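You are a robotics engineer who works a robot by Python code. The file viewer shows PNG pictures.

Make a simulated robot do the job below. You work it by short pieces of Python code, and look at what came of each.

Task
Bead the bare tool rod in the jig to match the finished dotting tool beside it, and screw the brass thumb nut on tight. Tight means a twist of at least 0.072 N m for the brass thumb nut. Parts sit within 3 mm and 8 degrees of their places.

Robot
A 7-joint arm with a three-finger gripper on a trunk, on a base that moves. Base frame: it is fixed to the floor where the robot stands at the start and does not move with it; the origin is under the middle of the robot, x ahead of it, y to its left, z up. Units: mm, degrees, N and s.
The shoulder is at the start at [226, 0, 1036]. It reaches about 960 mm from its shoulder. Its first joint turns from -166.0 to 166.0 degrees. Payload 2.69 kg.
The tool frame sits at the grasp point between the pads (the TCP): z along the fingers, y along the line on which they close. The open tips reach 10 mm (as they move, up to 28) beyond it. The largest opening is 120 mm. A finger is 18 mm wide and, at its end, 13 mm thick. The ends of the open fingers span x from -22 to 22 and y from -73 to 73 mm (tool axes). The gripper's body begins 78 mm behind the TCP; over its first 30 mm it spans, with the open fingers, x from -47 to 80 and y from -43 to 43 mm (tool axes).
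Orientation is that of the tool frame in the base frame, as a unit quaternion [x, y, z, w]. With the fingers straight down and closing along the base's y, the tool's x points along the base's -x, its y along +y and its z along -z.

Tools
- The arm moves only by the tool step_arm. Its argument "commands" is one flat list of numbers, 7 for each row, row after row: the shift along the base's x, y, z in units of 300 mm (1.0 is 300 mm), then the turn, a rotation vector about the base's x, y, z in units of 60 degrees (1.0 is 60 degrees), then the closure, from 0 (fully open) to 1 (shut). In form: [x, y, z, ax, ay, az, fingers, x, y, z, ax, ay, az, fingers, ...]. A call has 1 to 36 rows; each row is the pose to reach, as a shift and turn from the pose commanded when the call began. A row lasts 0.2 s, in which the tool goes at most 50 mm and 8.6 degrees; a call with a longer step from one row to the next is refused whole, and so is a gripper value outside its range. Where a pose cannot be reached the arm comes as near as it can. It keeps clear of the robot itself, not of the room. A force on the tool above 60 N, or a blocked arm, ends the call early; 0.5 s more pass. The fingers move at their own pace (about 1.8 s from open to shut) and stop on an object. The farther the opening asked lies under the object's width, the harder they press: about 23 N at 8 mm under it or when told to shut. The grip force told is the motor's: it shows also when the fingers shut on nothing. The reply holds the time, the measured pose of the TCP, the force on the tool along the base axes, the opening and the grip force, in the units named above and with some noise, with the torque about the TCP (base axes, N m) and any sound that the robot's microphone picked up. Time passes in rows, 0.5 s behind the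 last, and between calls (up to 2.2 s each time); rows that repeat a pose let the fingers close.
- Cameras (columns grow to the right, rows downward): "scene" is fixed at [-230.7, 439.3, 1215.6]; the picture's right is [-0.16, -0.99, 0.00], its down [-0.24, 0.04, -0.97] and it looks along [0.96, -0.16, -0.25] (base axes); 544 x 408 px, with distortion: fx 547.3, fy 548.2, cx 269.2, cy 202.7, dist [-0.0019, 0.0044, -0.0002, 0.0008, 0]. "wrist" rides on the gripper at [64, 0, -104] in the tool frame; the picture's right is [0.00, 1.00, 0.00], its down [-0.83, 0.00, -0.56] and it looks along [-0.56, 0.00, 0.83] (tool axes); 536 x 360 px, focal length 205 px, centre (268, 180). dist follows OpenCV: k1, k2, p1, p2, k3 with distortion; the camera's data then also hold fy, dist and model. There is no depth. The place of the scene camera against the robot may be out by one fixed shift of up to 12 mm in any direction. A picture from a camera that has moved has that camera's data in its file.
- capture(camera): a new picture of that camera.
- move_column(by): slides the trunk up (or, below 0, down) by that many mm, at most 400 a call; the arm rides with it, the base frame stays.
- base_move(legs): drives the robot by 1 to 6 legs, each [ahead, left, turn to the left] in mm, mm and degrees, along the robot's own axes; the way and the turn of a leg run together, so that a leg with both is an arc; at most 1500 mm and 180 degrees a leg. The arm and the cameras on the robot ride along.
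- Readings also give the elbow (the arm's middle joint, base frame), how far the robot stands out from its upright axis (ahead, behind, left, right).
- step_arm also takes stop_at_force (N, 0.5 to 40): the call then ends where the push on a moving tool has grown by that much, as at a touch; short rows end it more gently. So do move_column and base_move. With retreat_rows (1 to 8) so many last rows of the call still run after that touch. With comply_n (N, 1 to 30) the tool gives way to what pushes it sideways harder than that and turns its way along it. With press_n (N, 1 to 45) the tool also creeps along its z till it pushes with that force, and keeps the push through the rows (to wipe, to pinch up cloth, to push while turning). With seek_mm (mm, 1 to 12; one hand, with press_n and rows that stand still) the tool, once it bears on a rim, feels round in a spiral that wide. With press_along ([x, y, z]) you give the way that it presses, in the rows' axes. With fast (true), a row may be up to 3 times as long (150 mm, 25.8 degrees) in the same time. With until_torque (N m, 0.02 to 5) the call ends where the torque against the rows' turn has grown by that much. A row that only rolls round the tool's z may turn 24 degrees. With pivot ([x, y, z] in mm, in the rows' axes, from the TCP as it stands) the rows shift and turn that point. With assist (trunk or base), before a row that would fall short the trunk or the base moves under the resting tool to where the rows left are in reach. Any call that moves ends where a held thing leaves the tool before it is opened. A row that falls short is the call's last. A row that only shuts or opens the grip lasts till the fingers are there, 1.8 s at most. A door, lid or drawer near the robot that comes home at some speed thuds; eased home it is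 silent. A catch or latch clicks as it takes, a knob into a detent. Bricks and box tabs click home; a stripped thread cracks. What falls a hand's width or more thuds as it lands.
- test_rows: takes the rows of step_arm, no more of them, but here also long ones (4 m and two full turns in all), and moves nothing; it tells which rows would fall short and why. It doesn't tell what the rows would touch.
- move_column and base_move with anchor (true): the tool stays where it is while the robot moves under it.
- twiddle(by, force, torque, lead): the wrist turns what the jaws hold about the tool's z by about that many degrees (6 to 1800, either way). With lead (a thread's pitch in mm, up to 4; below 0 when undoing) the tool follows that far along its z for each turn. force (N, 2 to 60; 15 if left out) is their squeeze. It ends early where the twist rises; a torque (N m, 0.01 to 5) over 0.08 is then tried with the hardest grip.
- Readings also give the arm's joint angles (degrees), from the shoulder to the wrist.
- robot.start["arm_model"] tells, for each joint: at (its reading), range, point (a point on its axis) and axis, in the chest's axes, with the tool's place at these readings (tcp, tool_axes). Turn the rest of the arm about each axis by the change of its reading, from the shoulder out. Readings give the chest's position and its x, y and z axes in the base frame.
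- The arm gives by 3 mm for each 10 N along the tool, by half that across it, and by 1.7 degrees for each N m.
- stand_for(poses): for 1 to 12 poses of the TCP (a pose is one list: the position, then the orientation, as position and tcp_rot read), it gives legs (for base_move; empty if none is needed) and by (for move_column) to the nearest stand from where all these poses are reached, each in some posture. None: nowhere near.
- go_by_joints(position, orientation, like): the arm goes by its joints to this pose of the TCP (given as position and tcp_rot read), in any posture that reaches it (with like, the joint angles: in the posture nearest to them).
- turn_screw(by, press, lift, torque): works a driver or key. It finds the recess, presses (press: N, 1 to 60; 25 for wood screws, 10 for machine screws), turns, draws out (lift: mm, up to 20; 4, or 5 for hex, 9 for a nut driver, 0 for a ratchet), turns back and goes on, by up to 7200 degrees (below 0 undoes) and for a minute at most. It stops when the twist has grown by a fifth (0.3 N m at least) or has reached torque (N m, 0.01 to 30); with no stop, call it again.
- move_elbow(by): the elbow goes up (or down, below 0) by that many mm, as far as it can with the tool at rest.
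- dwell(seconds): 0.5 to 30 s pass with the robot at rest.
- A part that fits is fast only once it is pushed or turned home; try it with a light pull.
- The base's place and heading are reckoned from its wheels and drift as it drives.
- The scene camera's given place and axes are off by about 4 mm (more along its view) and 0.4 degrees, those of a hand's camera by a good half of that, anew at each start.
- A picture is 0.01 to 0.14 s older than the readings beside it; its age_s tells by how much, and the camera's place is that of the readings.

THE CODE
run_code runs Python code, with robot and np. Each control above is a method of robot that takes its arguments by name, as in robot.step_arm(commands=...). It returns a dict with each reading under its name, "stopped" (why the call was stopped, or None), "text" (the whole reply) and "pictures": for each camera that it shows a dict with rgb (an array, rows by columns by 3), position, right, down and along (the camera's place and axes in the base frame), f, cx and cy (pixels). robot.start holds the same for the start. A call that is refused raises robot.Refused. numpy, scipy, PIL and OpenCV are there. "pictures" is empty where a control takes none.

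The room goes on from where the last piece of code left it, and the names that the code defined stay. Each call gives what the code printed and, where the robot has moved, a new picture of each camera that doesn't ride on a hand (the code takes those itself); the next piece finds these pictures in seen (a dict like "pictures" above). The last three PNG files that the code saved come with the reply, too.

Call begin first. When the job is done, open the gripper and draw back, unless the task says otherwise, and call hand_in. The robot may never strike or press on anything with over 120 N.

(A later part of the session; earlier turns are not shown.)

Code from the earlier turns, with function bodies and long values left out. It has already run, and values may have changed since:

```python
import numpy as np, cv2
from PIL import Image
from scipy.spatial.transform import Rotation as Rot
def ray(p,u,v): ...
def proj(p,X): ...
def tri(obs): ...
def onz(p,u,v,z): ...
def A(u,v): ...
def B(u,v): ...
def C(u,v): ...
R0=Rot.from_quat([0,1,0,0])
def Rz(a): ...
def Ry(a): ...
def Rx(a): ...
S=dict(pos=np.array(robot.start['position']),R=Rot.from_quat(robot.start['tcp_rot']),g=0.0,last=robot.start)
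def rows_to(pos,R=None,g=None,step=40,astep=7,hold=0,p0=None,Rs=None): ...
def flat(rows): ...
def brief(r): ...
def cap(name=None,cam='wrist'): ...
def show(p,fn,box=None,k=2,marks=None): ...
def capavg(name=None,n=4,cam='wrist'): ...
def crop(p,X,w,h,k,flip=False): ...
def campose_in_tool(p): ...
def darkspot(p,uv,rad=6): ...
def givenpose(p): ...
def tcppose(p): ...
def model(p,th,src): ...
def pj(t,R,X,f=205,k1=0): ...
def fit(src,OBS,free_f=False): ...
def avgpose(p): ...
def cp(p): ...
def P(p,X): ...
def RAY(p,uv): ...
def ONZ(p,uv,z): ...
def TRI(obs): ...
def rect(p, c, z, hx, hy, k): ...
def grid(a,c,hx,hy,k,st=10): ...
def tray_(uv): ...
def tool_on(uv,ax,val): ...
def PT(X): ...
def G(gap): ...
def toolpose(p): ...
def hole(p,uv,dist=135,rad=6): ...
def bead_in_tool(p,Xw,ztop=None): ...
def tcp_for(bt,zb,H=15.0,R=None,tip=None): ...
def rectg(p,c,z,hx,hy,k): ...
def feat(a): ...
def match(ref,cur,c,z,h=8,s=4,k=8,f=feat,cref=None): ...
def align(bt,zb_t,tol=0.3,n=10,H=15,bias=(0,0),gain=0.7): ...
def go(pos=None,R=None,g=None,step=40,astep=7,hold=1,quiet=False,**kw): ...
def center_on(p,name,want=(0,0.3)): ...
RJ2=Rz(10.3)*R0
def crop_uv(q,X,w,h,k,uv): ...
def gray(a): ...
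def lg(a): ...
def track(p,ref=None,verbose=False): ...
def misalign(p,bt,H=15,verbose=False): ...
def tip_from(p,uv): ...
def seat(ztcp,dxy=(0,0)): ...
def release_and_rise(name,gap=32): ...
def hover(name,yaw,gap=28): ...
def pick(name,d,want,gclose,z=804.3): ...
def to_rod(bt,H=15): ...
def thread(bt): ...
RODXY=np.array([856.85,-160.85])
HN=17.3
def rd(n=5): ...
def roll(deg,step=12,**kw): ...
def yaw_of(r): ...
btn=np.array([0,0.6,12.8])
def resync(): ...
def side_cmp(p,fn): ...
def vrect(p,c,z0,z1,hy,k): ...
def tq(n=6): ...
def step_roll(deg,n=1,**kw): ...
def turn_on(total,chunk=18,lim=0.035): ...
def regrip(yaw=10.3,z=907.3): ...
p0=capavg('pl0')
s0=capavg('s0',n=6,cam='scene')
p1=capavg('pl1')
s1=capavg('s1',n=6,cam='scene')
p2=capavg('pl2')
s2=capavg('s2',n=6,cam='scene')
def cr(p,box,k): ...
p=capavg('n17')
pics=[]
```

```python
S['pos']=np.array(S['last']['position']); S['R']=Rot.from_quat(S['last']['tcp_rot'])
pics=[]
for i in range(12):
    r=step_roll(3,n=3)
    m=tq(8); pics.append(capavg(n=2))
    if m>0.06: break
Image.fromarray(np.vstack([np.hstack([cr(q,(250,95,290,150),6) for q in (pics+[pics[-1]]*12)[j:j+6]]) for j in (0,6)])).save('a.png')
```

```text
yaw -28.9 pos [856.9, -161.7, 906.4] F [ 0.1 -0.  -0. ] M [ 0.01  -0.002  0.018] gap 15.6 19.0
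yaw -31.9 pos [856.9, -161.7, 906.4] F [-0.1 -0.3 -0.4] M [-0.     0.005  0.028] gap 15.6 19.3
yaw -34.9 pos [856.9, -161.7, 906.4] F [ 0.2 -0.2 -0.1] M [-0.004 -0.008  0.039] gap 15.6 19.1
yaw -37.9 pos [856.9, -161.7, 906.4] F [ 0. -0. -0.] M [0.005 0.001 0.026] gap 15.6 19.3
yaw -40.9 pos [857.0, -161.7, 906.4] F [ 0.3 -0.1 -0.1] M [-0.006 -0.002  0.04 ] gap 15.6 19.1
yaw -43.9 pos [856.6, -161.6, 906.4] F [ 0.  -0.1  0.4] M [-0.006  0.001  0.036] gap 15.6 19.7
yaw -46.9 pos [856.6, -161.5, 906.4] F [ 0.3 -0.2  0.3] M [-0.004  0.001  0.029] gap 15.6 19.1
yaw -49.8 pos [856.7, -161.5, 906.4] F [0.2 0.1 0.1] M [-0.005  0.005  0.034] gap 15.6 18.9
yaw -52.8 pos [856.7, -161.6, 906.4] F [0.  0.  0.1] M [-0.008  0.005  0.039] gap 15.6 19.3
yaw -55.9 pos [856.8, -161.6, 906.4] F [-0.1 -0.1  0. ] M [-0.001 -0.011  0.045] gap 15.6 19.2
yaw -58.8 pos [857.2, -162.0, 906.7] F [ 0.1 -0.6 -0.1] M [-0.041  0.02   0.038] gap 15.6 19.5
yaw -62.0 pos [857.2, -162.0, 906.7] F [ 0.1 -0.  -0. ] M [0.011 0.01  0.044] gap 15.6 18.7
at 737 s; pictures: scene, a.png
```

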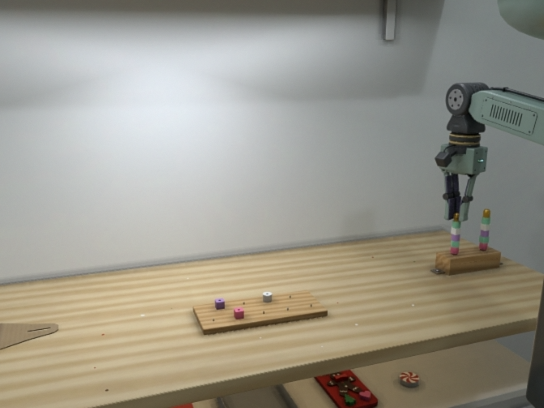

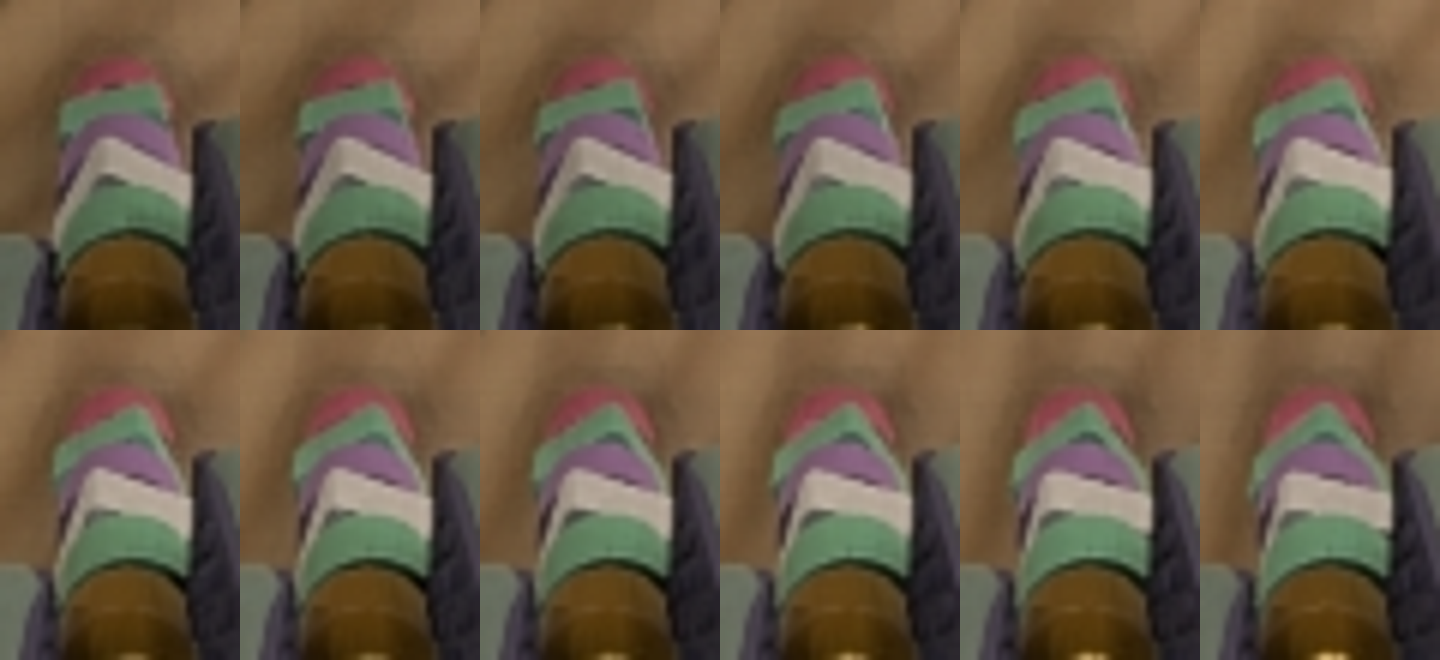

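```python
pics=[]
for i in range(9):
    r=step_roll(8,n=4)
    m=tq(8); pics.append(capavg(n=2))
    if m>0.095: break
print(S['last']['joint angles'])
Image.fromarray(np.vstack([np.hstack([cr(q,(250,95,290,150),6) for q in (pics+[pics[-1]]*12)[j:j+5]]) for j in (0,5)])).save('a.png')
```

```text
yaw -69.8 pos [857.5, -162.3, 906.6] F [ 0.1 -0.1  0.2] M [-0.019 -0.009  0.061] gap 15.6 19.2
yaw -77.9 pos [857.2, -162.0, 906.9] F [ 0.9 -0.  -0.1] M [-0.024 -0.059  0.051] gap 15.6 19.7
yaw -85.9 pos [857.1, -161.9, 906.7] F [ 0.  -0.2 -0.2] M [0.01  0.021 0.053] gap 15.6 19.6
yaw -93.7 pos [857.3, -162.0, 906.6] F [ 0.8  0.1 -0.1] M [ 0.015 -0.034  0.064] gap 15.6 19.2
yaw -101.7 pos [856.9, -161.8, 906.6] F [ 1.6 -0.6  0.1] M [-0.049 -0.111  0.051] gap 15.6 19.2
yaw -109.5 pos [857.5, -161.6, 906.6] F [ 0.1 -0.6 -0.1] M [-0.038 -0.006  0.045] gap 14.8 18.7
yaw -117.7 pos [856.7, -160.6, 907.1] F [ 0.3 -0.4  0.1] M [ 0.014 -0.034  0.06 ] gap 14.3 18.3
yaw -125.6 pos [856.9, -161.9, 906.9] F [ 0.6 -0.6  0.1] M [-0.021 -0.024  0.069] gap 14.7 18.6
yaw -133.7 pos [857.1, -162.0, 906.8] F [ 0.6 -0.6  0.2] M [-0.001 -0.009  0.07 ] gap 14.7 18.2
[44.2, 99.6, -85.5, 58.9, 95.9, -98.6, 149.2]
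at 783 s; pictures: scene, a.png
```

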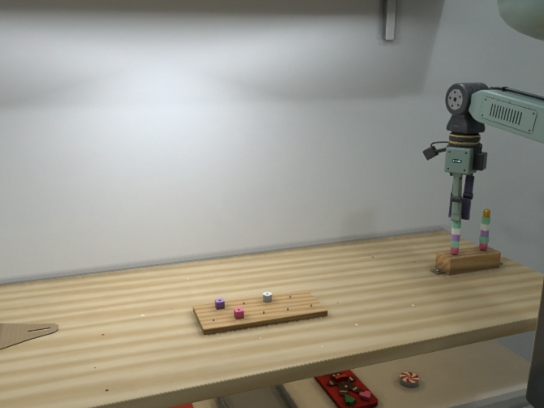

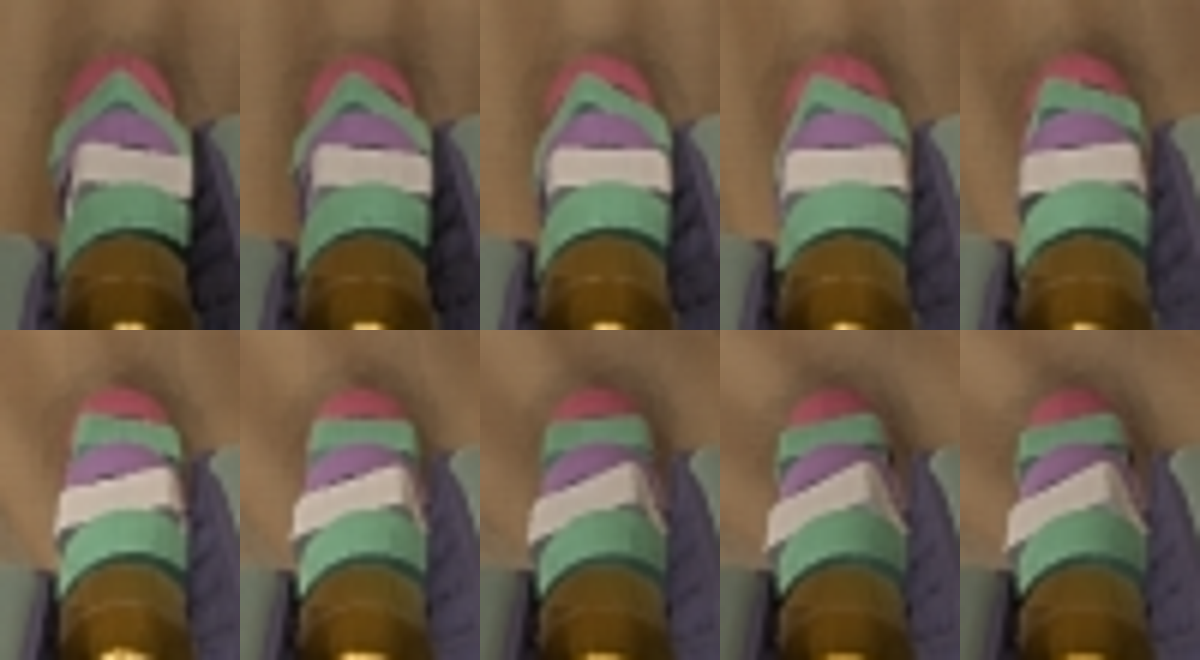

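```python
regrip()
go(g=1.0,hold=2)
pics=[]
for i in range(17):
    r=step_roll(8,n=4)
    m=tq(8); pics.append(capavg(n=2))
    if m>0.105:
        m2=tq(12)
        if m2>0.1: break
print(S['last']['joint angles'])
Image.fromarray(np.vstack([np.hstack([cr(q,(250,95,290,170),5) for q in (pics+[pics[-1]]*18)[j:j+6]]) for j in (0,6,12)])).save('a.png')
```

```text
it 0 err [-0.64 -1.19] zb 875.73 q 4 cmd [ 856.54 -160.61  906.4 ]
 it 1 err [-0.47  0.01] zb 876.56 q 4 cmd [ 856.16 -161.33  906.4 ]
t 789.1 pos [858.5, -161.3, 908.3] rot [-0.088, 0.996, 0.001, 0.0] F [-1.1, -0.4, 0.2] M [0.0, 0.03, 0.02] gap 27.0 gf 0.1 stop None
t 791.3 pos [857.9, -161.1, 906.5] rot [-0.088, 0.996, 0.001, 0.0] F [-0.1, 0.7, 0.4] M [-0.01, -0.02, -0.01] gap 15.3 gf 19.7 stop None
t 792.1 pos [857.9, -161.1, 906.6] rot [-0.088, 0.996, 0.001, 0.0] F [-0.6, -0.1, -0.7] M [0.0, 0.03, 0.02] gap 15.3 gf 19.1 stop None
yaw 2.3 pos [857.5, -161.1, 906.4] F [ 0.6 -0.3  0.1] M [-0.045 -0.028  0.034] gap 14.3 17.8
yaw -5.6 pos [856.9, -160.8, 906.6] F [ 0.6 -0.6  0.4] M [-0.085 -0.008  0.071] gap 14.3 18.3
yaw -13.4 pos [856.4, -160.9, 906.7] F [ 1.6 -0.7 -0.1] M [-0.026 -0.102  0.081] gap 14.7 18.1
yaw -21.7 pos [856.8, -160.9, 906.6] F [ 0.9 -0.8  0.3] M [-0.079 -0.029  0.085] gap 14.7 18.2
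yaw -29.5 pos [855.8, -161.0, 907.4] F [ 0.6 -0.3  0.1] M [-0.02  -0.019  0.065] gap 14.7 18.7
yaw -37.3 pos [855.8, -161.1, 907.3] F [ 1.1 -0.5  2.4] M [-0.04  -0.021  0.07 ] gap 14.7 18.0
yaw -45.6 pos [855.9, -160.6, 908.0] F [ 0.9 -0.7  0. ] M [-0.059 -0.006  0.078] gap 15.4 18.5
yaw -53.5 pos [855.4, -160.0, 907.4] F [ 1.7 -0.5  0.4] M [-0.012 -0.112  0.092] gap 15.4 19.4
yaw -61.8 pos [855.6, -159.8, 907.4] F [ 0.5 -0.7  0.5] M [-0.048  0.024  0.068] gap 15.4 18.9
yaw -69.8 pos [856.0, -160.1, 907.3] F [ 0.9 -0.8  0.1] M [-0.029 -0.015  0.084] gap 15.4 19.4
yaw -77.5 pos [856.0, -160.3, 907.3] F [ 0.6 -0.6 -0.1] M [-0.028  0.009  0.07 ] gap 15.4 19.3
yaw -85.7 pos [855.8, -160.1, 907.4] F [ 0.6 -0.2  0.1] M [-0.006 -0.002  0.068] gap 15.4 18.6
yaw -93.6 pos [855.6, -160.2, 907.4] F [ 1.9 -0.7 -0.2] M [-0.038 -0.152  0.086] gap 15.4 18.9
yaw -101.8 pos [855.7, -160.3, 907.3] F [ 0.4 -0.5 -0.2] M [-0.015 -0.024  0.051] gap 14.9 18.0
yaw -109.6 pos [856.1, -159.7, 906.5] F [ 1.5 -0.6  0.3] M [-0.016 -0.116  0.075] gap 14.9 17.6
yaw -117.5 pos [856.0, -159.9, 906.5] F [ 1.1 -0.  -0. ] M [ 0.005 -0.014  0.074] gap 14.9 18.3
yaw -125.5 pos [855.8, -159.4, 906.5] F [ 1.3 -0.6  2.4] M [-0.001 -0.059  0.08 ] gap 14.9 18.6
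[44.5, 99.1, -84.6, 59.6, 95.1, -99.0, 141.4]
at 880 s; pictures: scene, b.png, a.png
```

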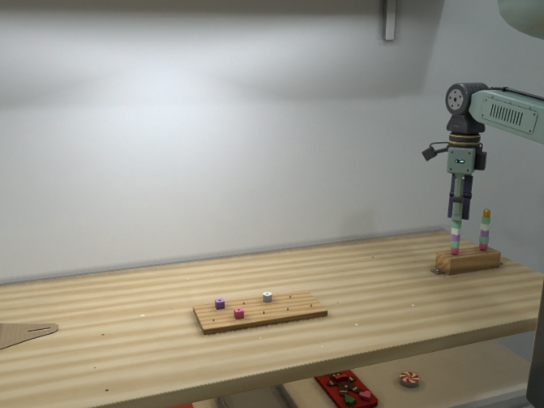

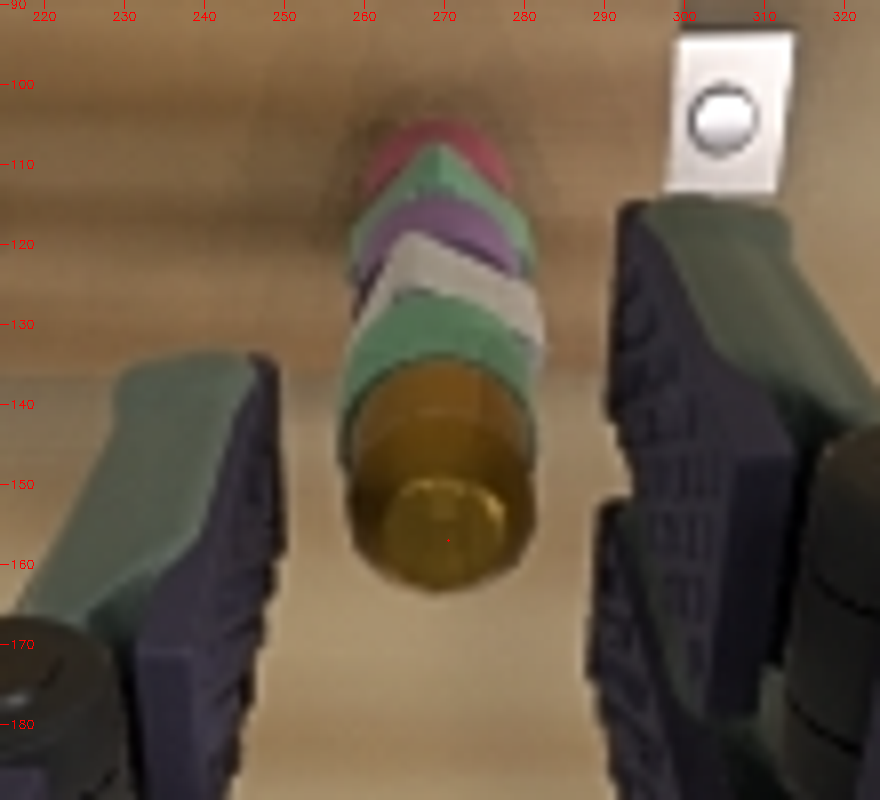

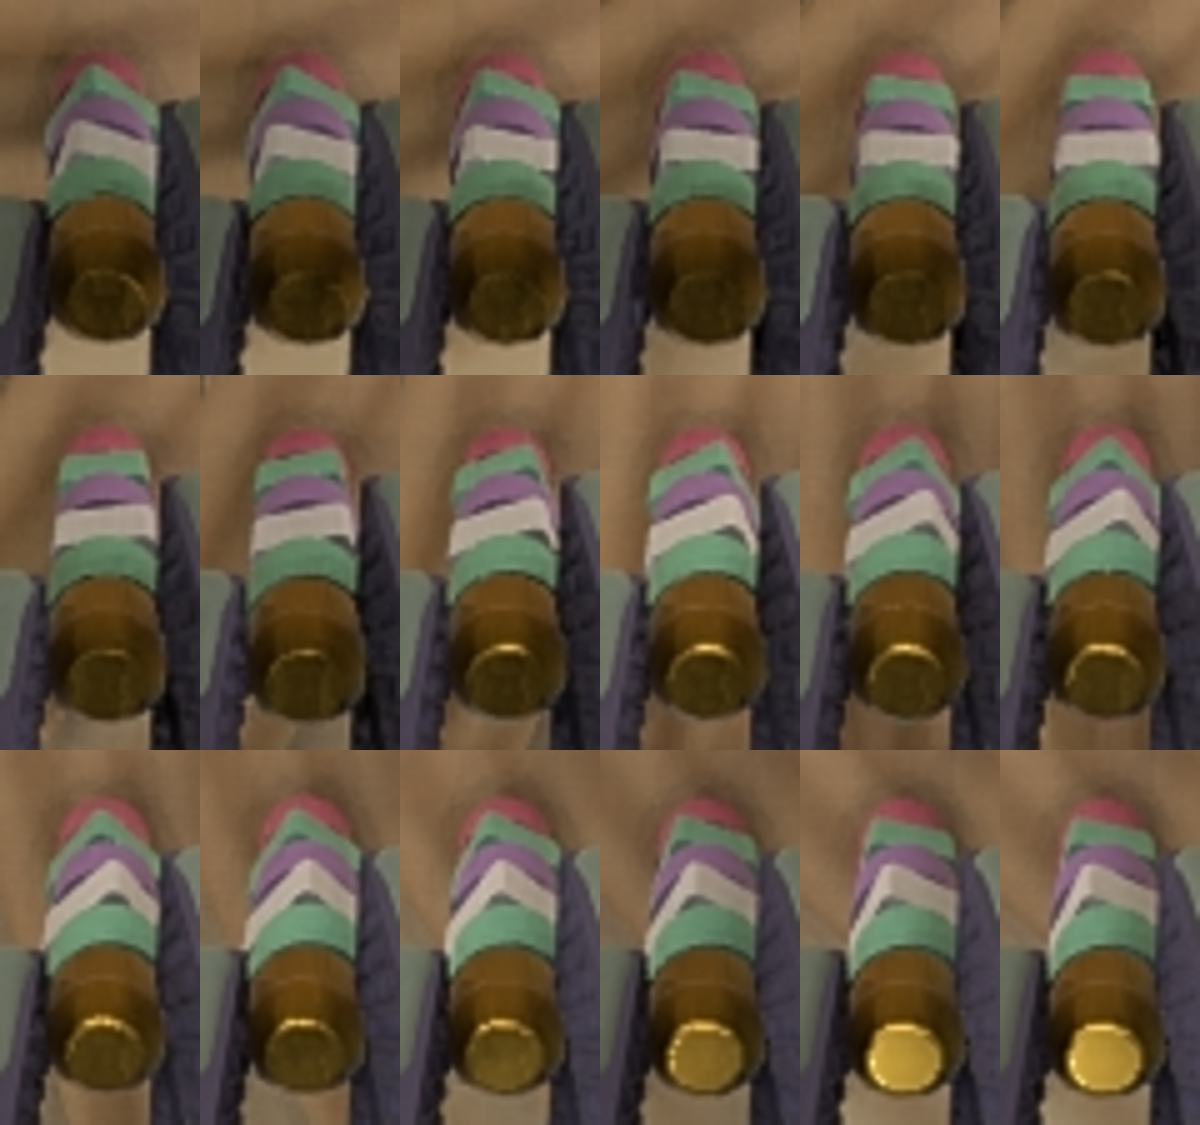

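```python
LOG=[]
def tq2(r0,n=8):
    Mo=[r0['moment']];F=[r0['force']]
    for _ in range(n):
        r=robot.dwell(seconds=0.5); F.append(r['force']); Mo.append(r['moment'])
        if 'sound' in r['text'] or 'crack' in r['text']: print(r['text'])
    S['last']=r; Mo=np.array(Mo); LOG.append(Mo[:,2])
    print('yaw %.1f'%yaw_of(r),'pos',r['position'],'F',np.mean(F,0).round(1),'M',Mo.mean(0).round(3),'gap',r['finger_gap'],r['gripper_force'])
    return Mo[:,2].mean()
go(g=G(27),hold=2,quiet=True)
go(R=RJ2,hold=2,quiet=True)
p,ok=align(btn,876.3,tol=0.6,n=5,H=HN,gain=0.6)
pa=capavg('ta',n=6)
go(g=G(19),hold=1,quiet=True); go(g=G(12),hold=3)
for i in range(5):
    r=step_roll(8,n=4); m=tq2(r)
    if m>0.11: break
go(g=1.0,hold=3)
for i in range(4):
    r=step_roll(8,n=4); m=tq2(r)
    if m>0.11: break
print(np.mean(LOG,0).round(3))
go(g=G(27),hold=2,quiet=True)
go(R=RJ2,hold=2,quiet=True)
p,ok=align(btn,876.3,tol=0.6,n=5,H=HN,gain=0.6)
pb=capavg('tb',n=6)
Image.fromarray(np.hstack([cr(q,(250,100,290,170),14) for q in (pa,pb)])).save('a.png')
```

```text
it 0 err [ 1.23 -1.49] zb 875.49 q 4 cmd [ 855.31 -160.33  906.4 ]
 it 1 err [ 1.13 -1.69] zb 875.34 q 4 cmd [ 856.04 -161.23  906.4 ]
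 it 2 err [-0.1   0.43] zb 875.44 q 4 cmd [ 856.72 -162.24  906.4 ]
t 889.1 pos [857.8, -163.1, 906.2] rot [-0.088, 0.996, -0.001, 0.001] F [-0.3, -0.3, -0.7] M [-0.04, 0.01, 0.02] gap 15.7 gf 8.7 stop None
yaw 2.3 pos [858.1, -162.9, 906.2] F [ 0.1 -0.   0.1] M [-0.023 -0.012  0.033] gap 15.2 7.9
yaw -5.7 pos [857.6, -163.4, 906.2] F [0.2 0.2 0.1] M [-0.013  0.     0.046] gap 15.2 7.5
yaw -13.8 pos [858.0, -163.1, 906.6] F [ 0.1  0.2 -0.1] M [ 0.001 -0.004  0.041] gap 15.2 7.8
yaw -21.7 pos [857.6, -163.4, 906.4] F [0.2 0.1 0.4] M [ 0.016 -0.002  0.011] gap 14.7 7.8
yaw -29.7 pos [857.3, -163.0, 906.4] F [ 0.2 -0.  -0.3] M [0.012 0.023 0.052] gap 14.7 7.0
t 917.0 pos [857.4, -163.3, 906.4] rot [0.257, 0.966, 0.0, 0.0] F [-0.8, 0.8, -0.8] M [0.08, 0.02, 0.03] gap 14.7 gf 20.8 stop None
yaw -37.6 pos [857.8, -163.1, 906.3] F [ 0.6  0.5 -0.2] M [ 0.02  -0.009  0.091] gap 14.7 20.7
yaw -45.5 pos [854.9, -161.8, 906.7] F [ 0.8 -0.2 -0. ] M [0.011 0.021 0.097] gap 14.7 21.2
yaw -53.5 pos [856.1, -161.1, 906.9] F [ 0.7 -0.1  0.4] M [ 0.004 -0.019  0.112] gap 14.7 21.7
[0.088 0.062 0.072 0.06  0.062 0.054 0.041 0.055 0.049]
 it 0 err [-0.18  0.94] zb 875.48 q 4 cmd [ 855.99 -162.06  906.4 ]
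 it 1 err [ 0.24 -0.12] zb 875.25 q 4 cmd [ 855.88 -161.5   906.4 ]
at 937 s; pictures: scene, a.png
```

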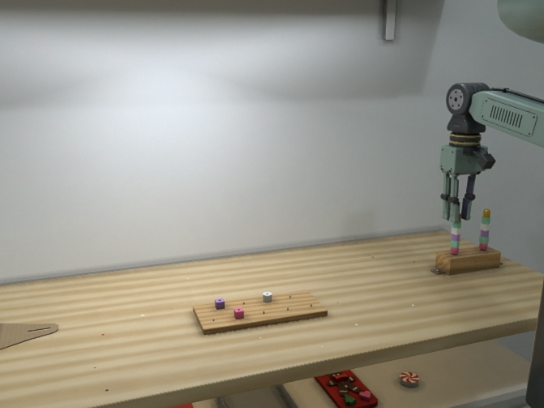

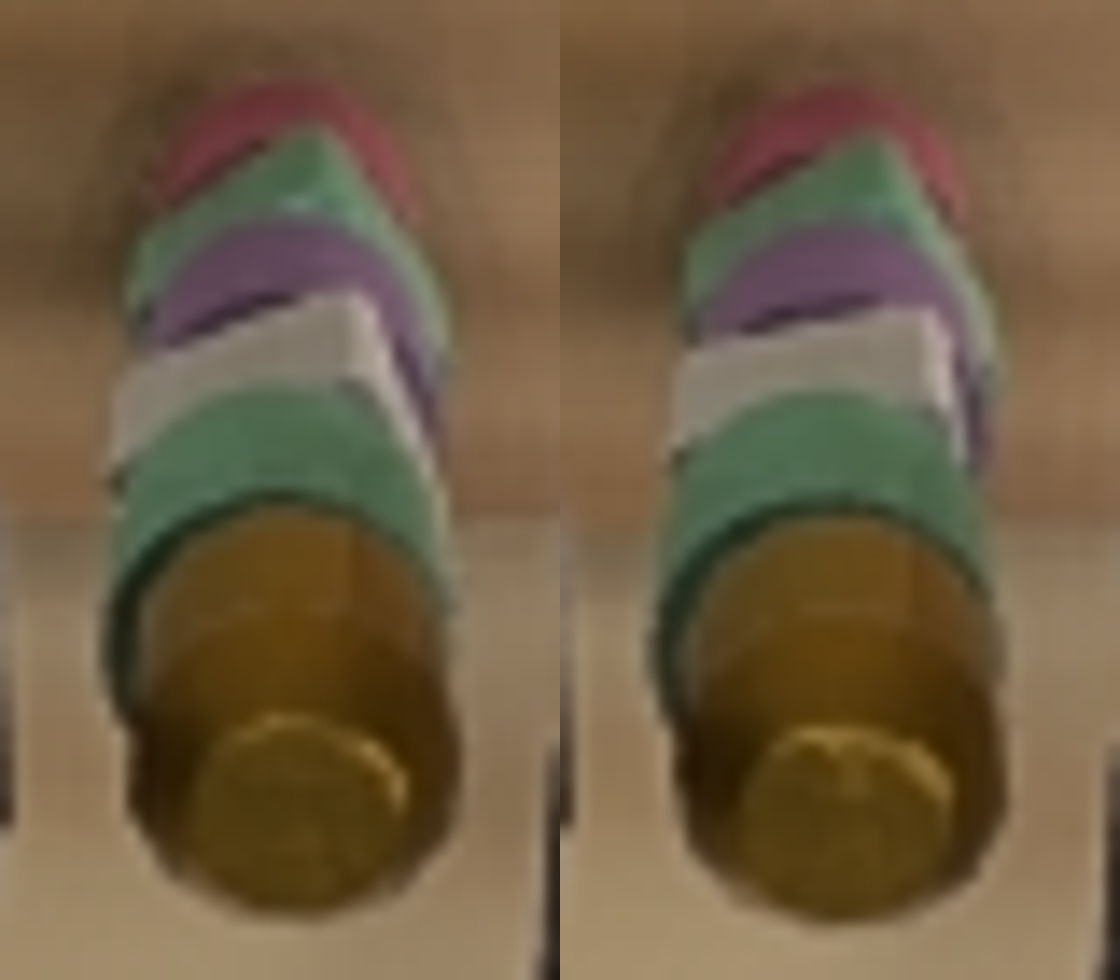

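```python
for l in LOG: print(l)
def edge_ang(p,a,b,z):
    A_=ONZ(p,a,z);B_=ONZ(p,b,z); d=B_-A_
    return (10.3-np.degrees(np.arctan2(-d[0],d[1])))%90
print('white cw',edge_ang(pb,(258.1,124.6),(275.6,121.5),847),'green cw',edge_ang(pb,(259.5,116.6),(272,108.8),817))
go(S['pos']+[0,0,40],step=10,hold=1,stop_at_force=3)
def cubes_view(fn,p):
    e,n=track(p); c=RODXY+e[:2]
    out=[]
    for z in (846.9,816.7):
        ax=RJ2.apply([0,1,0]); fx=-RJ2.apply([1,0,0]); k=18;h=16
        ii,jj=np.mgrid[0:2*h*k,0:2*h*k]
        X=np.array([c[0],c[1],z+e[2]])+((h-(jj+.5)/k)[...,None])*ax+((h-(ii+.5)/k)[...,None])*fx
        uv=P(p,X.reshape(-1,3)).reshape(*ii.shape,2).astype(np.float32)
        out.append(cv2.remap(p['rgb'],uv[...,0],uv[...,1],cv2.INTER_CUBIC))
    Image.fromarray(np.hstack(out)).save(fn)
cubes_view('a.png',pb)
```

```text
[0.05 0.02 0.06 0.02 0.02 0.03 0.04 0.04 0.02]
[0.01 0.02 0.06 0.03 0.05 0.05 0.05 0.09 0.05]
[0.06 0.01 0.05 0.06 0.03 0.03 0.03 0.04 0.06]
[ 0.01  0.01  0.04  0.    0.01  0.03  0.02 -0.02  0.  ]
[0.06 0.06 0.04 0.05 0.07 0.07 0.02 0.06 0.04]
[0.18 0.12 0.12 0.12 0.11 0.05 0.02 0.04 0.06]
[0.18 0.13 0.11 0.07 0.1  0.09 0.04 0.08 0.07]
[0.15 0.13 0.1  0.13 0.11 0.08 0.11 0.11 0.09]
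white cw 79.86280622710655 green cw 58.47815562046566
t 938.8 pos [856.6, -162.3, 947.0] rot [-0.088, 0.996, 0.0, 0.0] F [0.1, 0.0, 0.4] M [-0.02, -0.01, 0.0] gap 27.1 gf 0.1 stop None
at 939 s; pictures: scene, a.png
```

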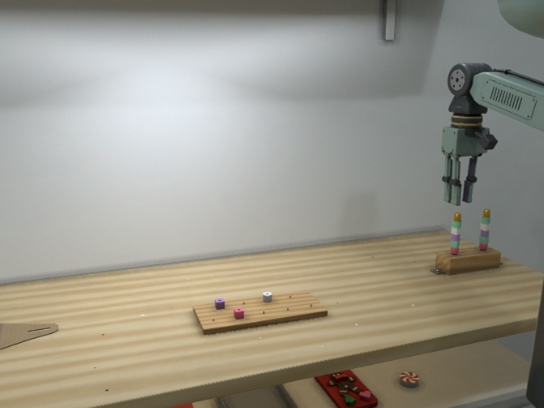

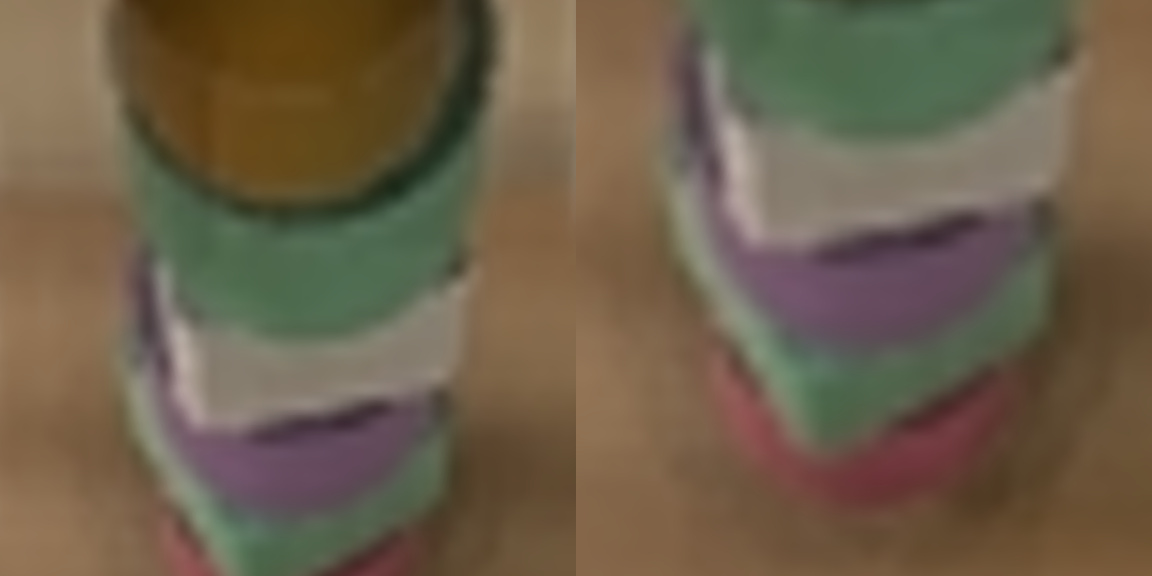

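```python
go(g=G(32),hold=1)
r=go(S['pos']+[0.3,0.3,-35],R=Rz(20.3)*R0,step=8,hold=1)
r=go([S['pos'][0],S['pos'][1],877],step=4,hold=2,stop_at_force=3)
p=capavg('w1'); show(p,'a.png',(225,100,315,210),9,marks=[PT((0,0.9,z)) for z in (-17,0,16,31)])
sc=capavg('s',n=4,cam='scene'); show(sc,'b.png',(435,195,500,265),12)
print(toolpose(p)[0])
```

```text
t 939.6 pos [856.6, -162.7, 946.9] rot [-0.088, 0.996, 0.0, 0.0] F [-0.2, 0.3, -0.8] M [0.0, 0.0, 0.03] gap 32.0 gf 0.1 stop None
t 941.0 pos [856.3, -161.4, 911.0] rot [-0.175, 0.985, 0.0, 0.0] F [0.7, -0.5, 0.1] M [0.02, 0.01, -0.01] gap 32.0 gf 0.1 stop None
t 943.4 pos [857.0, -161.6, 877.6] rot [-0.174, 0.985, 0.0, 0.001] F [-0.3, -0.2, 0.5] M [-0.01, -0.02, 0.03] gap 32.0 gf 0.1 stop None
[ 857.4145656  -160.88159904  877.75687623]
at 943 s; pictures: scene, a.png, b.png
```

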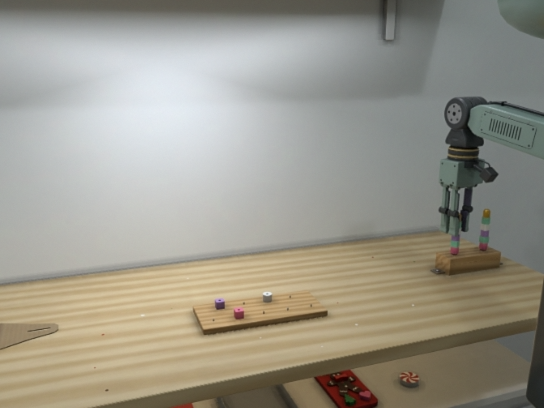

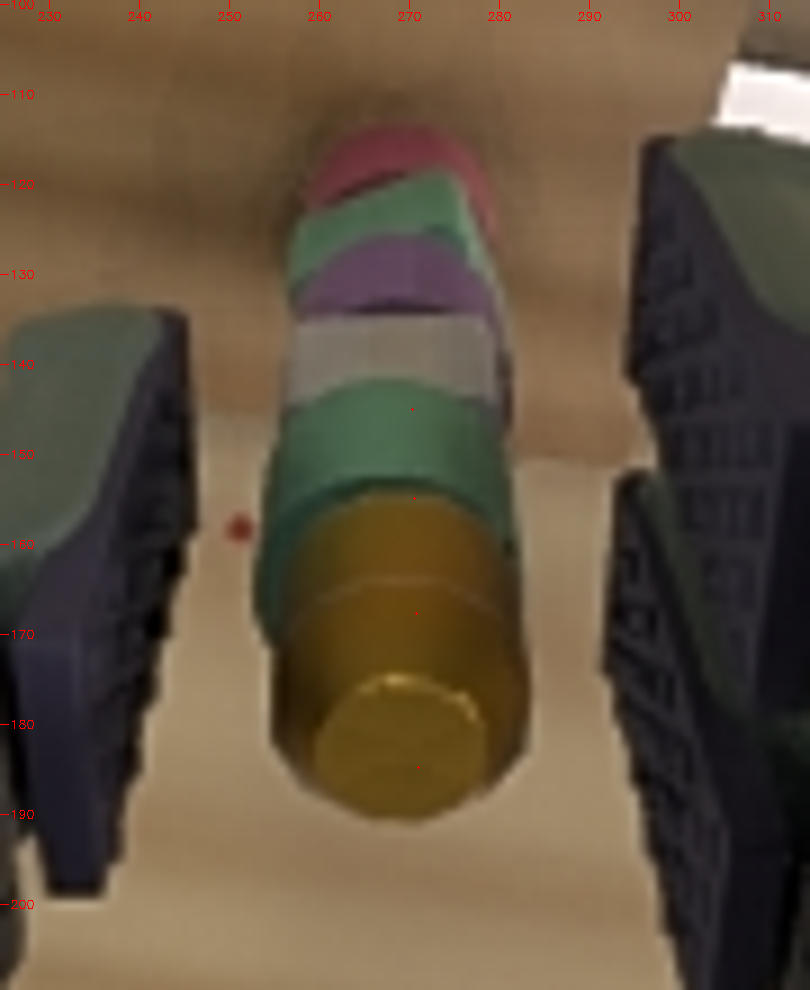

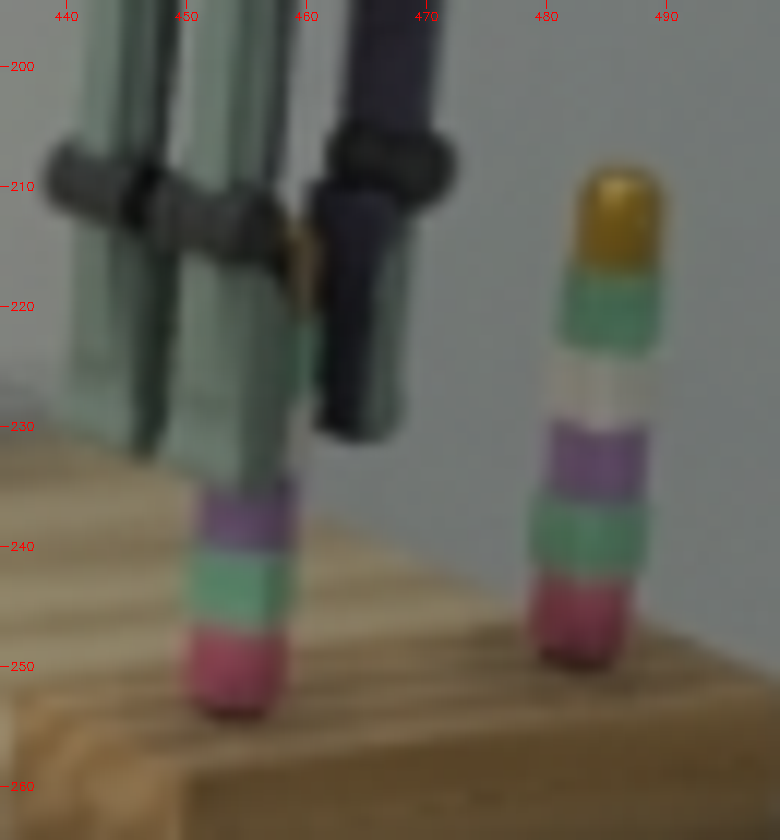

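```python
go(S['pos']+S['R'].apply([0.6,-1.0,0]),hold=2)
go(g=G(22),hold=1,quiet=True); go(g=G(11),hold=3)
pics=[capavg(n=2)]; LOG=[]
for i in range(3):
    r=step_roll(8,n=4); m=tq2(r,3); print('   ',LOG[-1]); pics.append(capavg(n=2))
    if m>0.17: break
Image.fromarray(np.hstack([cr(q,(248,105,292,195),8) for q in pics])).save('a.png')
```

```text
t 944.1 pos [857.3, -162.6, 877.6] rot [-0.174, 0.985, 0.0, 0.001] F [0.4, -0.5, 0.9] M [0.0, -0.01, 0.02] gap 32.0 gf 0.1 stop None
t 946.3 pos [857.3, -162.4, 877.3] rot [-0.175, 0.985, 0.0, 0.001] F [0.6, 0.3, 0.1] M [0.02, 0.01, 0.04] gap 17.1 gf 13.3 stop None
yaw 12.5 pos [856.8, -161.6, 877.5] F [0.4 1.2 0.3] M [ 0.165 -0.002  0.07 ] gap 17.1 13.2
    [0.09 0.07 0.06 0.06]
yaw 4.1 pos [857.1, -161.9, 877.5] F [0.6 2.4 0.1] M [ 0.178 -0.015  0.04 ] gap 17.1 13.0
    [0.07 0.04 0.04 0.01]
yaw -4.0 pos [856.4, -160.7, 877.2] F [ 1.5  0.7 -0. ] M [ 0.053 -0.11   0.048] gap 17.1 12.7
    [0.09 0.05 0.03 0.02]
at 954 s; pictures: scene, a.png
```

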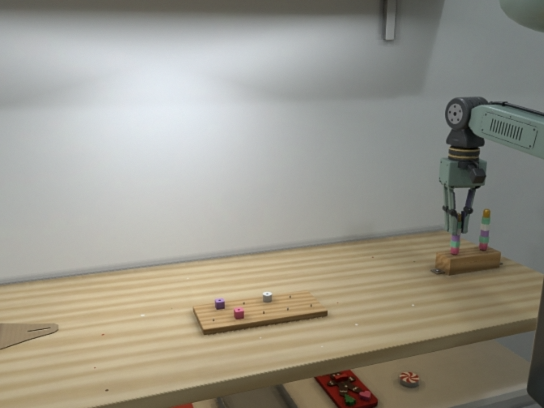

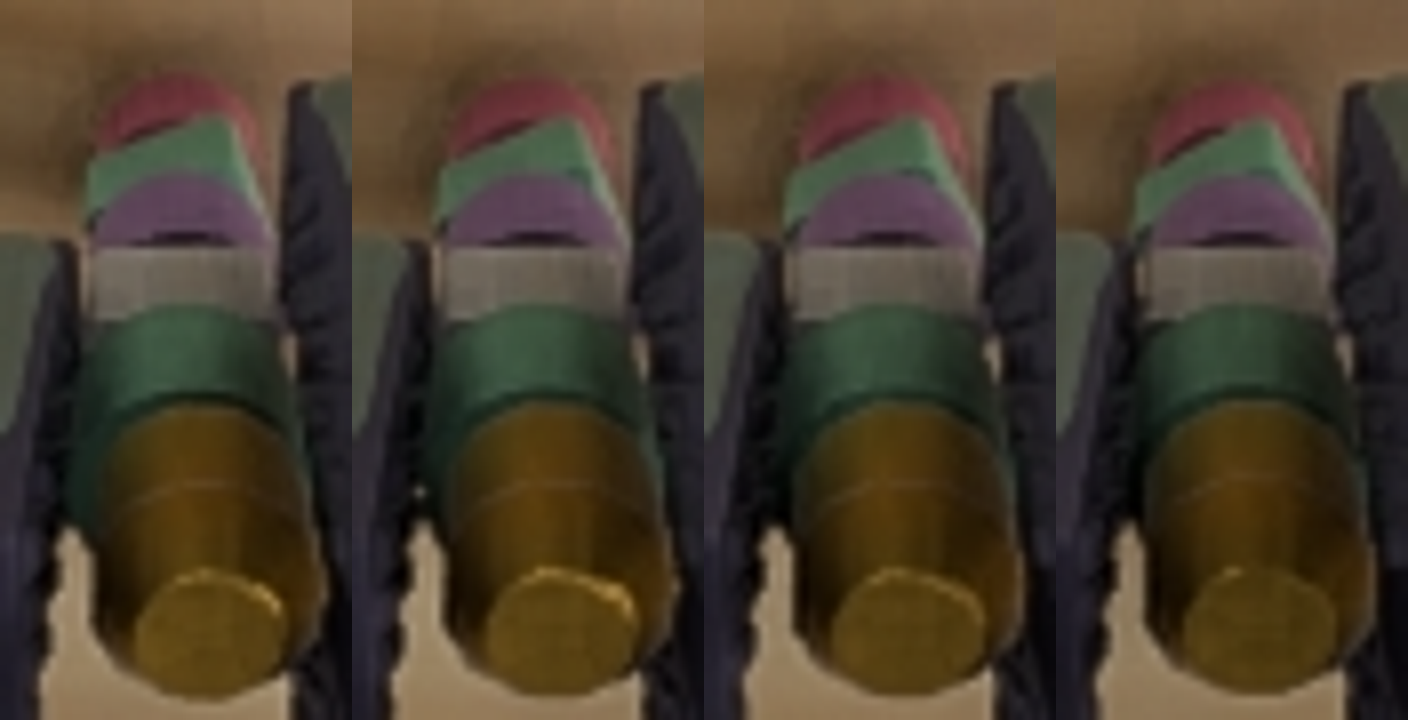

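```python
def cube_angle(p,kind,verbose=False):
    # angle of the lower near edges of a cube, from the colour border to the bead below
    z={'g':816.8,'w':846.9}[kind]; t,Rt=toolpose(p); c=np.array([857.0,-160.6]); k=8;h=15
    a=rectg(p,c,z,h,h,k); s=a.sum(2)+1
    if kind=='g': f=(a[...,1]-a[...,0])/s
    else: f=(a[...,1]-0.5*a[...,0]-0.5*a[...,2])/s+0.0
    f=cv2.GaussianBlur(f.astype(np.float32),(0,0),2)
    cam=cp(p)[0][:2]-c; cam/=np.linalg.norm(cam)
    gi,gj=np.gradient(f); gx,gy=-gi,-gj
    ii,jj=np.mgrid[0:2*h*k,0:2*h*k]; X=h-(ii+.5)/k; Y=h-(jj+.5)/k
    best=[]
    for ang in np.arange(0,90,0.5):
        tot=0
        for q in range(4):
            th=np.radians(10.3-ang+90*q); n=np.array([np.cos(th),np.sin(th)]); w=n@cam
            if w<0.45: continue
            tt=np.linspace(-5.5,5.5,23); sc=[]
            for d in np.arange(6.3,10,0.125):
                px=d*n[0]-tt*n[1]; py=d*n[1]+tt*n[0]
                I=((h-px)*k-.5).astype(np.float32)[None];J=((h-py)*k-.5).astype(np.float32)[None]
                g=-(cv2.remap(gx,J,I,1)*n[0]+cv2.remap(gy,J,I,1)*n[1]); sc.append(g.mean())
            tot=max(tot,max(sc))
        best.append(tot)
    return np.argmax(best)*0.5
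print('check',[ (cube_angle(q,'g'),cube_angle(q,'w')) for q in [pb]+pics])
pics=[]
for i in range(6):
    r=step_roll(12.6,n=6); m=tq2(r,2); q=capavg(n=2); pics.append(q); print('   ',LOG[-1],'green',cube_angle(q,'g'),'white',cube_angle(q,'w'))
    if m>0.17: break
Image.fromarray(np.hstack([cr(q,(248,105,292,195),5) for q in pics])).save('a.png')
```

```text
check [(np.float64(60.5), np.float64(79.5)), (np.float64(60.0), np.float64(79.0)), (np.float64(64.0), np.float64(86.0)), (np.float64(69.5), np.float64(5.0)), (np.float64(75.5), np.float64(13.0))]
yaw -16.2 pos [856.7, -160.9, 877.2] F [1.4 1.6 0.5] M [0.127 0.007 0.11 ] gap 17.1 12.8
    [0.14 0.08 0.11] green 86.0 white 25.5
yaw -28.9 pos [856.5, -161.2, 877.2] F [ 2.6  2.3 -0. ] M [ 0.14 -0.12  0.12] gap 17.1 12.6
    [0.13 0.1  0.13] green 6.0 white 36.5
yaw -41.4 pos [856.2, -160.8, 877.2] F [2.6 2.2 0.4] M [ 0.16  -0.147  0.087] gap 17.1 13.0
    [0.14 0.07 0.05] green 14.0 white 49.0
yaw -53.8 pos [856.4, -161.5, 877.1] F [ 4.1  3.  -0.3] M [ 0.133 -0.21   0.057] gap 17.1 13.2
    [0.04 0.04 0.09] green 23.5 white 62.0
yaw -66.9 pos [856.5, -162.2, 877.1] F [3.5 2.7 0.3] M [ 0.097 -0.18   0.057] gap 17.1 13.6
    [0.08 0.06 0.03] green 32.0 white 74.0
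yaw -79.1 pos [856.2, -162.0, 877.1] F [4.  2.3 0. ] M [ 0.107 -0.16   0.07 ] gap 17.1 13.2
    [0.09 0.06 0.06] green 37.0 white 86.0
at 970 s; pictures: scene, a.png
```

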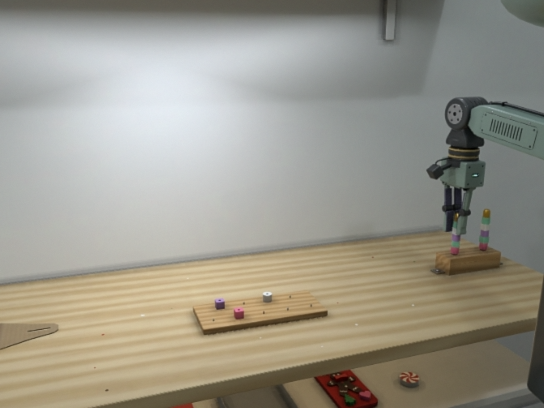

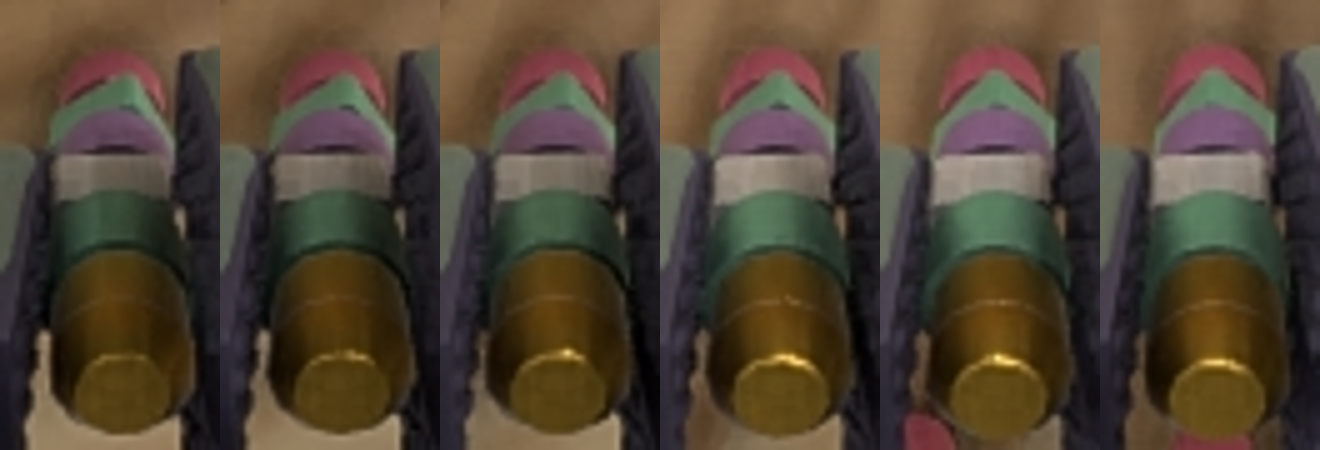

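```python
def rel_and_look(yaw,z=877.0):
    go(g=G(32),hold=2,quiet=True)
    go(R=Rz(yaw)*R0,hold=2,quiet=True)
    for it in range(3):
        p=capavg(n=3); t,Rt=toolpose(p)
        # centre of the nut's outline (brass) in the picture
        a=p['frgb'][160:196,248:294]; msk=((a[...,2]/(a[...,0]+1))<0.42)&(a[...,0]>a[...,1])
        n_,lab,st_,cen=cv2.connectedComponentsWithStats(msk.astype(np.uint8)); j=1+np.argmax(st_[1:,4]); m_=lab==j
        rows=np.where(m_.sum(1)>20)[0]; u=248+np.mean([np.where(m_[i])[0].mean() for i in rows]); vb=160+np.where(m_.sum(1)>4)[0].max()+0.5
        top=t[2]-894.7
        b=tool_on((u,vb-8.3),2,top)
        print('nut in tool',b,'u,vb',round(u,1),vb,'green',cube_angle(p,'g'),'white',cube_angle(p,'w'))
        d=np.array([b[0]-0.2,b[1]-0.8,0])
        if np.linalg.norm(d)<0.8 or np.linalg.norm(d)>4: break
        go(S['pos']+S['R'].apply(d)*0.8,hold=2,quiet=True)
    return p
p=rel_and_look(14.3)
show(p,'b.png',(225,100,315,210),7,marks=[PT((0,0.9,z)) for z in (-17,0,16,31)])
go(g=G(22),hold=1,quiet=True); go(g=G(11),hold=3)
pics=[]
for i in range(4):
    r=step_roll(12,n=6); m=tq2(r,2); q=capavg(n=2); pics.append(q); print('   ',LOG[-1],'green',cube_angle(q,'g'),'white',cube_angle(q,'w'))
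    if m>0.17: break
Image.fromarray(np.hstack([cr(q,(248,105,292,195),6) for q in pics])).save('a.png')
```

```text
nut in tool [ -1.65   0.66 -15.97] u,vb 270.5 194.5 green 38.0 white 85.0
nut in tool [  0.79  -0.21 -16.72] u,vb 268.9 191.5 green 37.5 white 85.0
nut in tool [  0.38   1.13 -16.14] u,vb 271.5 191.5 green 38.0 white 86.0
t 977.9 pos [857.3, -162.9, 879.0] rot [-0.124, 0.992, 0.0, -0.001] F [-0.5, -0.7, 0.1] M [0.01, 0.0, 0.05] gap 17.6 gf 14.0 stop None
yaw 2.3 pos [857.4, -163.0, 879.0] F [ 0.5  1.6 -0.5] M [0.077 0.01  0.067] gap 17.1 13.0
    [0.07 0.1  0.03] green 45.5 white 6.5
yaw -9.5 pos [857.2, -162.9, 879.0] F [ 0.6  3.  -0. ] M [ 0.143 -0.01   0.073] gap 17.1 13.5
    [0.09 0.07 0.06] green 56.5 white 17.5
yaw -21.6 pos [857.3, -162.3, 879.0] F [0.2 0.8 0.2] M [0.007 0.    0.04 ] gap 17.1 13.3
    [0.08 0.01 0.03] green 62.0 white 30.5
yaw -33.6 pos [856.1, -161.5, 877.8] F [ 1.9  1.7 -0.1] M [ 0.083 -0.063  0.08 ] gap 17.1 13.8
    [0.08 0.09 0.07] green 69.5 white 41.5
at 988 s; pictures: scene, b.png, a.png
```

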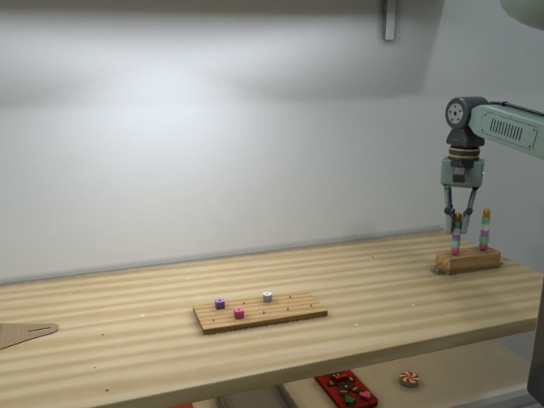

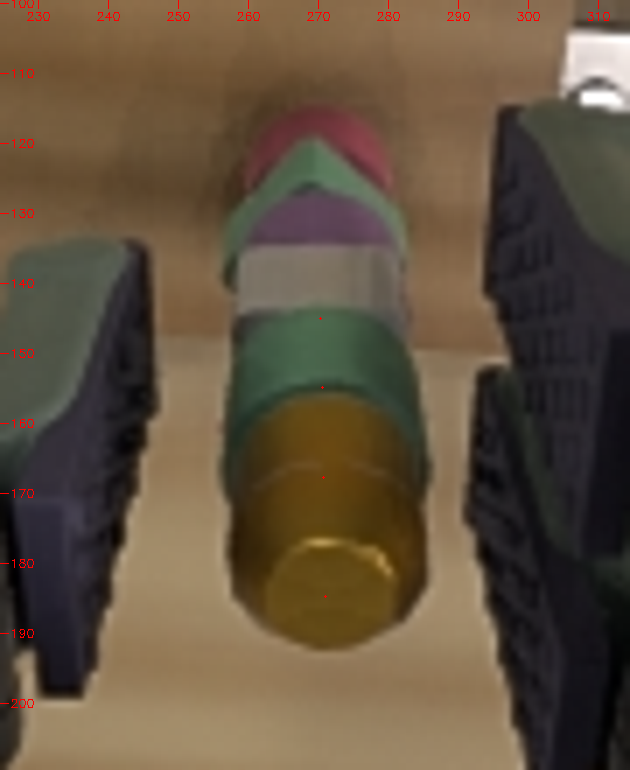

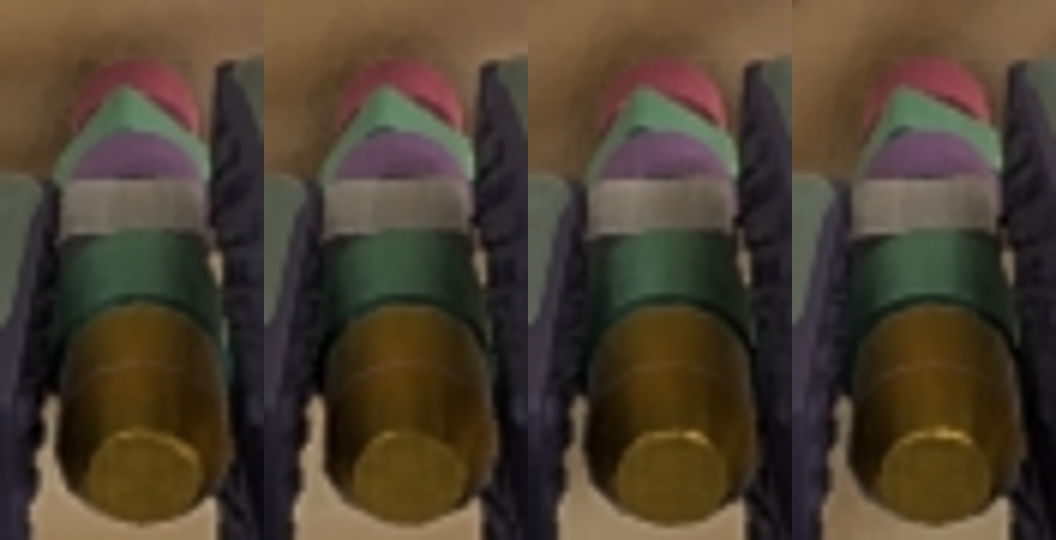

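```python
pics=[]
for i in range(2):
    r=step_roll(9,n=34); m=tq2(r,2); q=capavg(n=3); pics.append(q); print('   ',LOG[-1],'green',cube_angle(q,'g'),'white',cube_angle(q,'w'))
Image.fromarray(np.hstack([cr(q,(248,105,292,195),8) for q in pics])).save('a.png')
```

```text
yaw -42.5 pos [856.1, -161.5, 877.8] F [1.6 1.  0.1] M [ 0.04  -0.153  0.057] gap 17.1 13.8
    [0.05 0.06 0.06] green 76.5 white 51.0
yaw -51.8 pos [855.7, -161.7, 877.8] F [2.6 2.7 2.4] M [ 0.12  -0.157  0.07 ] gap 17.1 13.6
    [0.11 0.05 0.05] green 81.5 white 58.5
at 1004 s; pictures: scene, a.png
```

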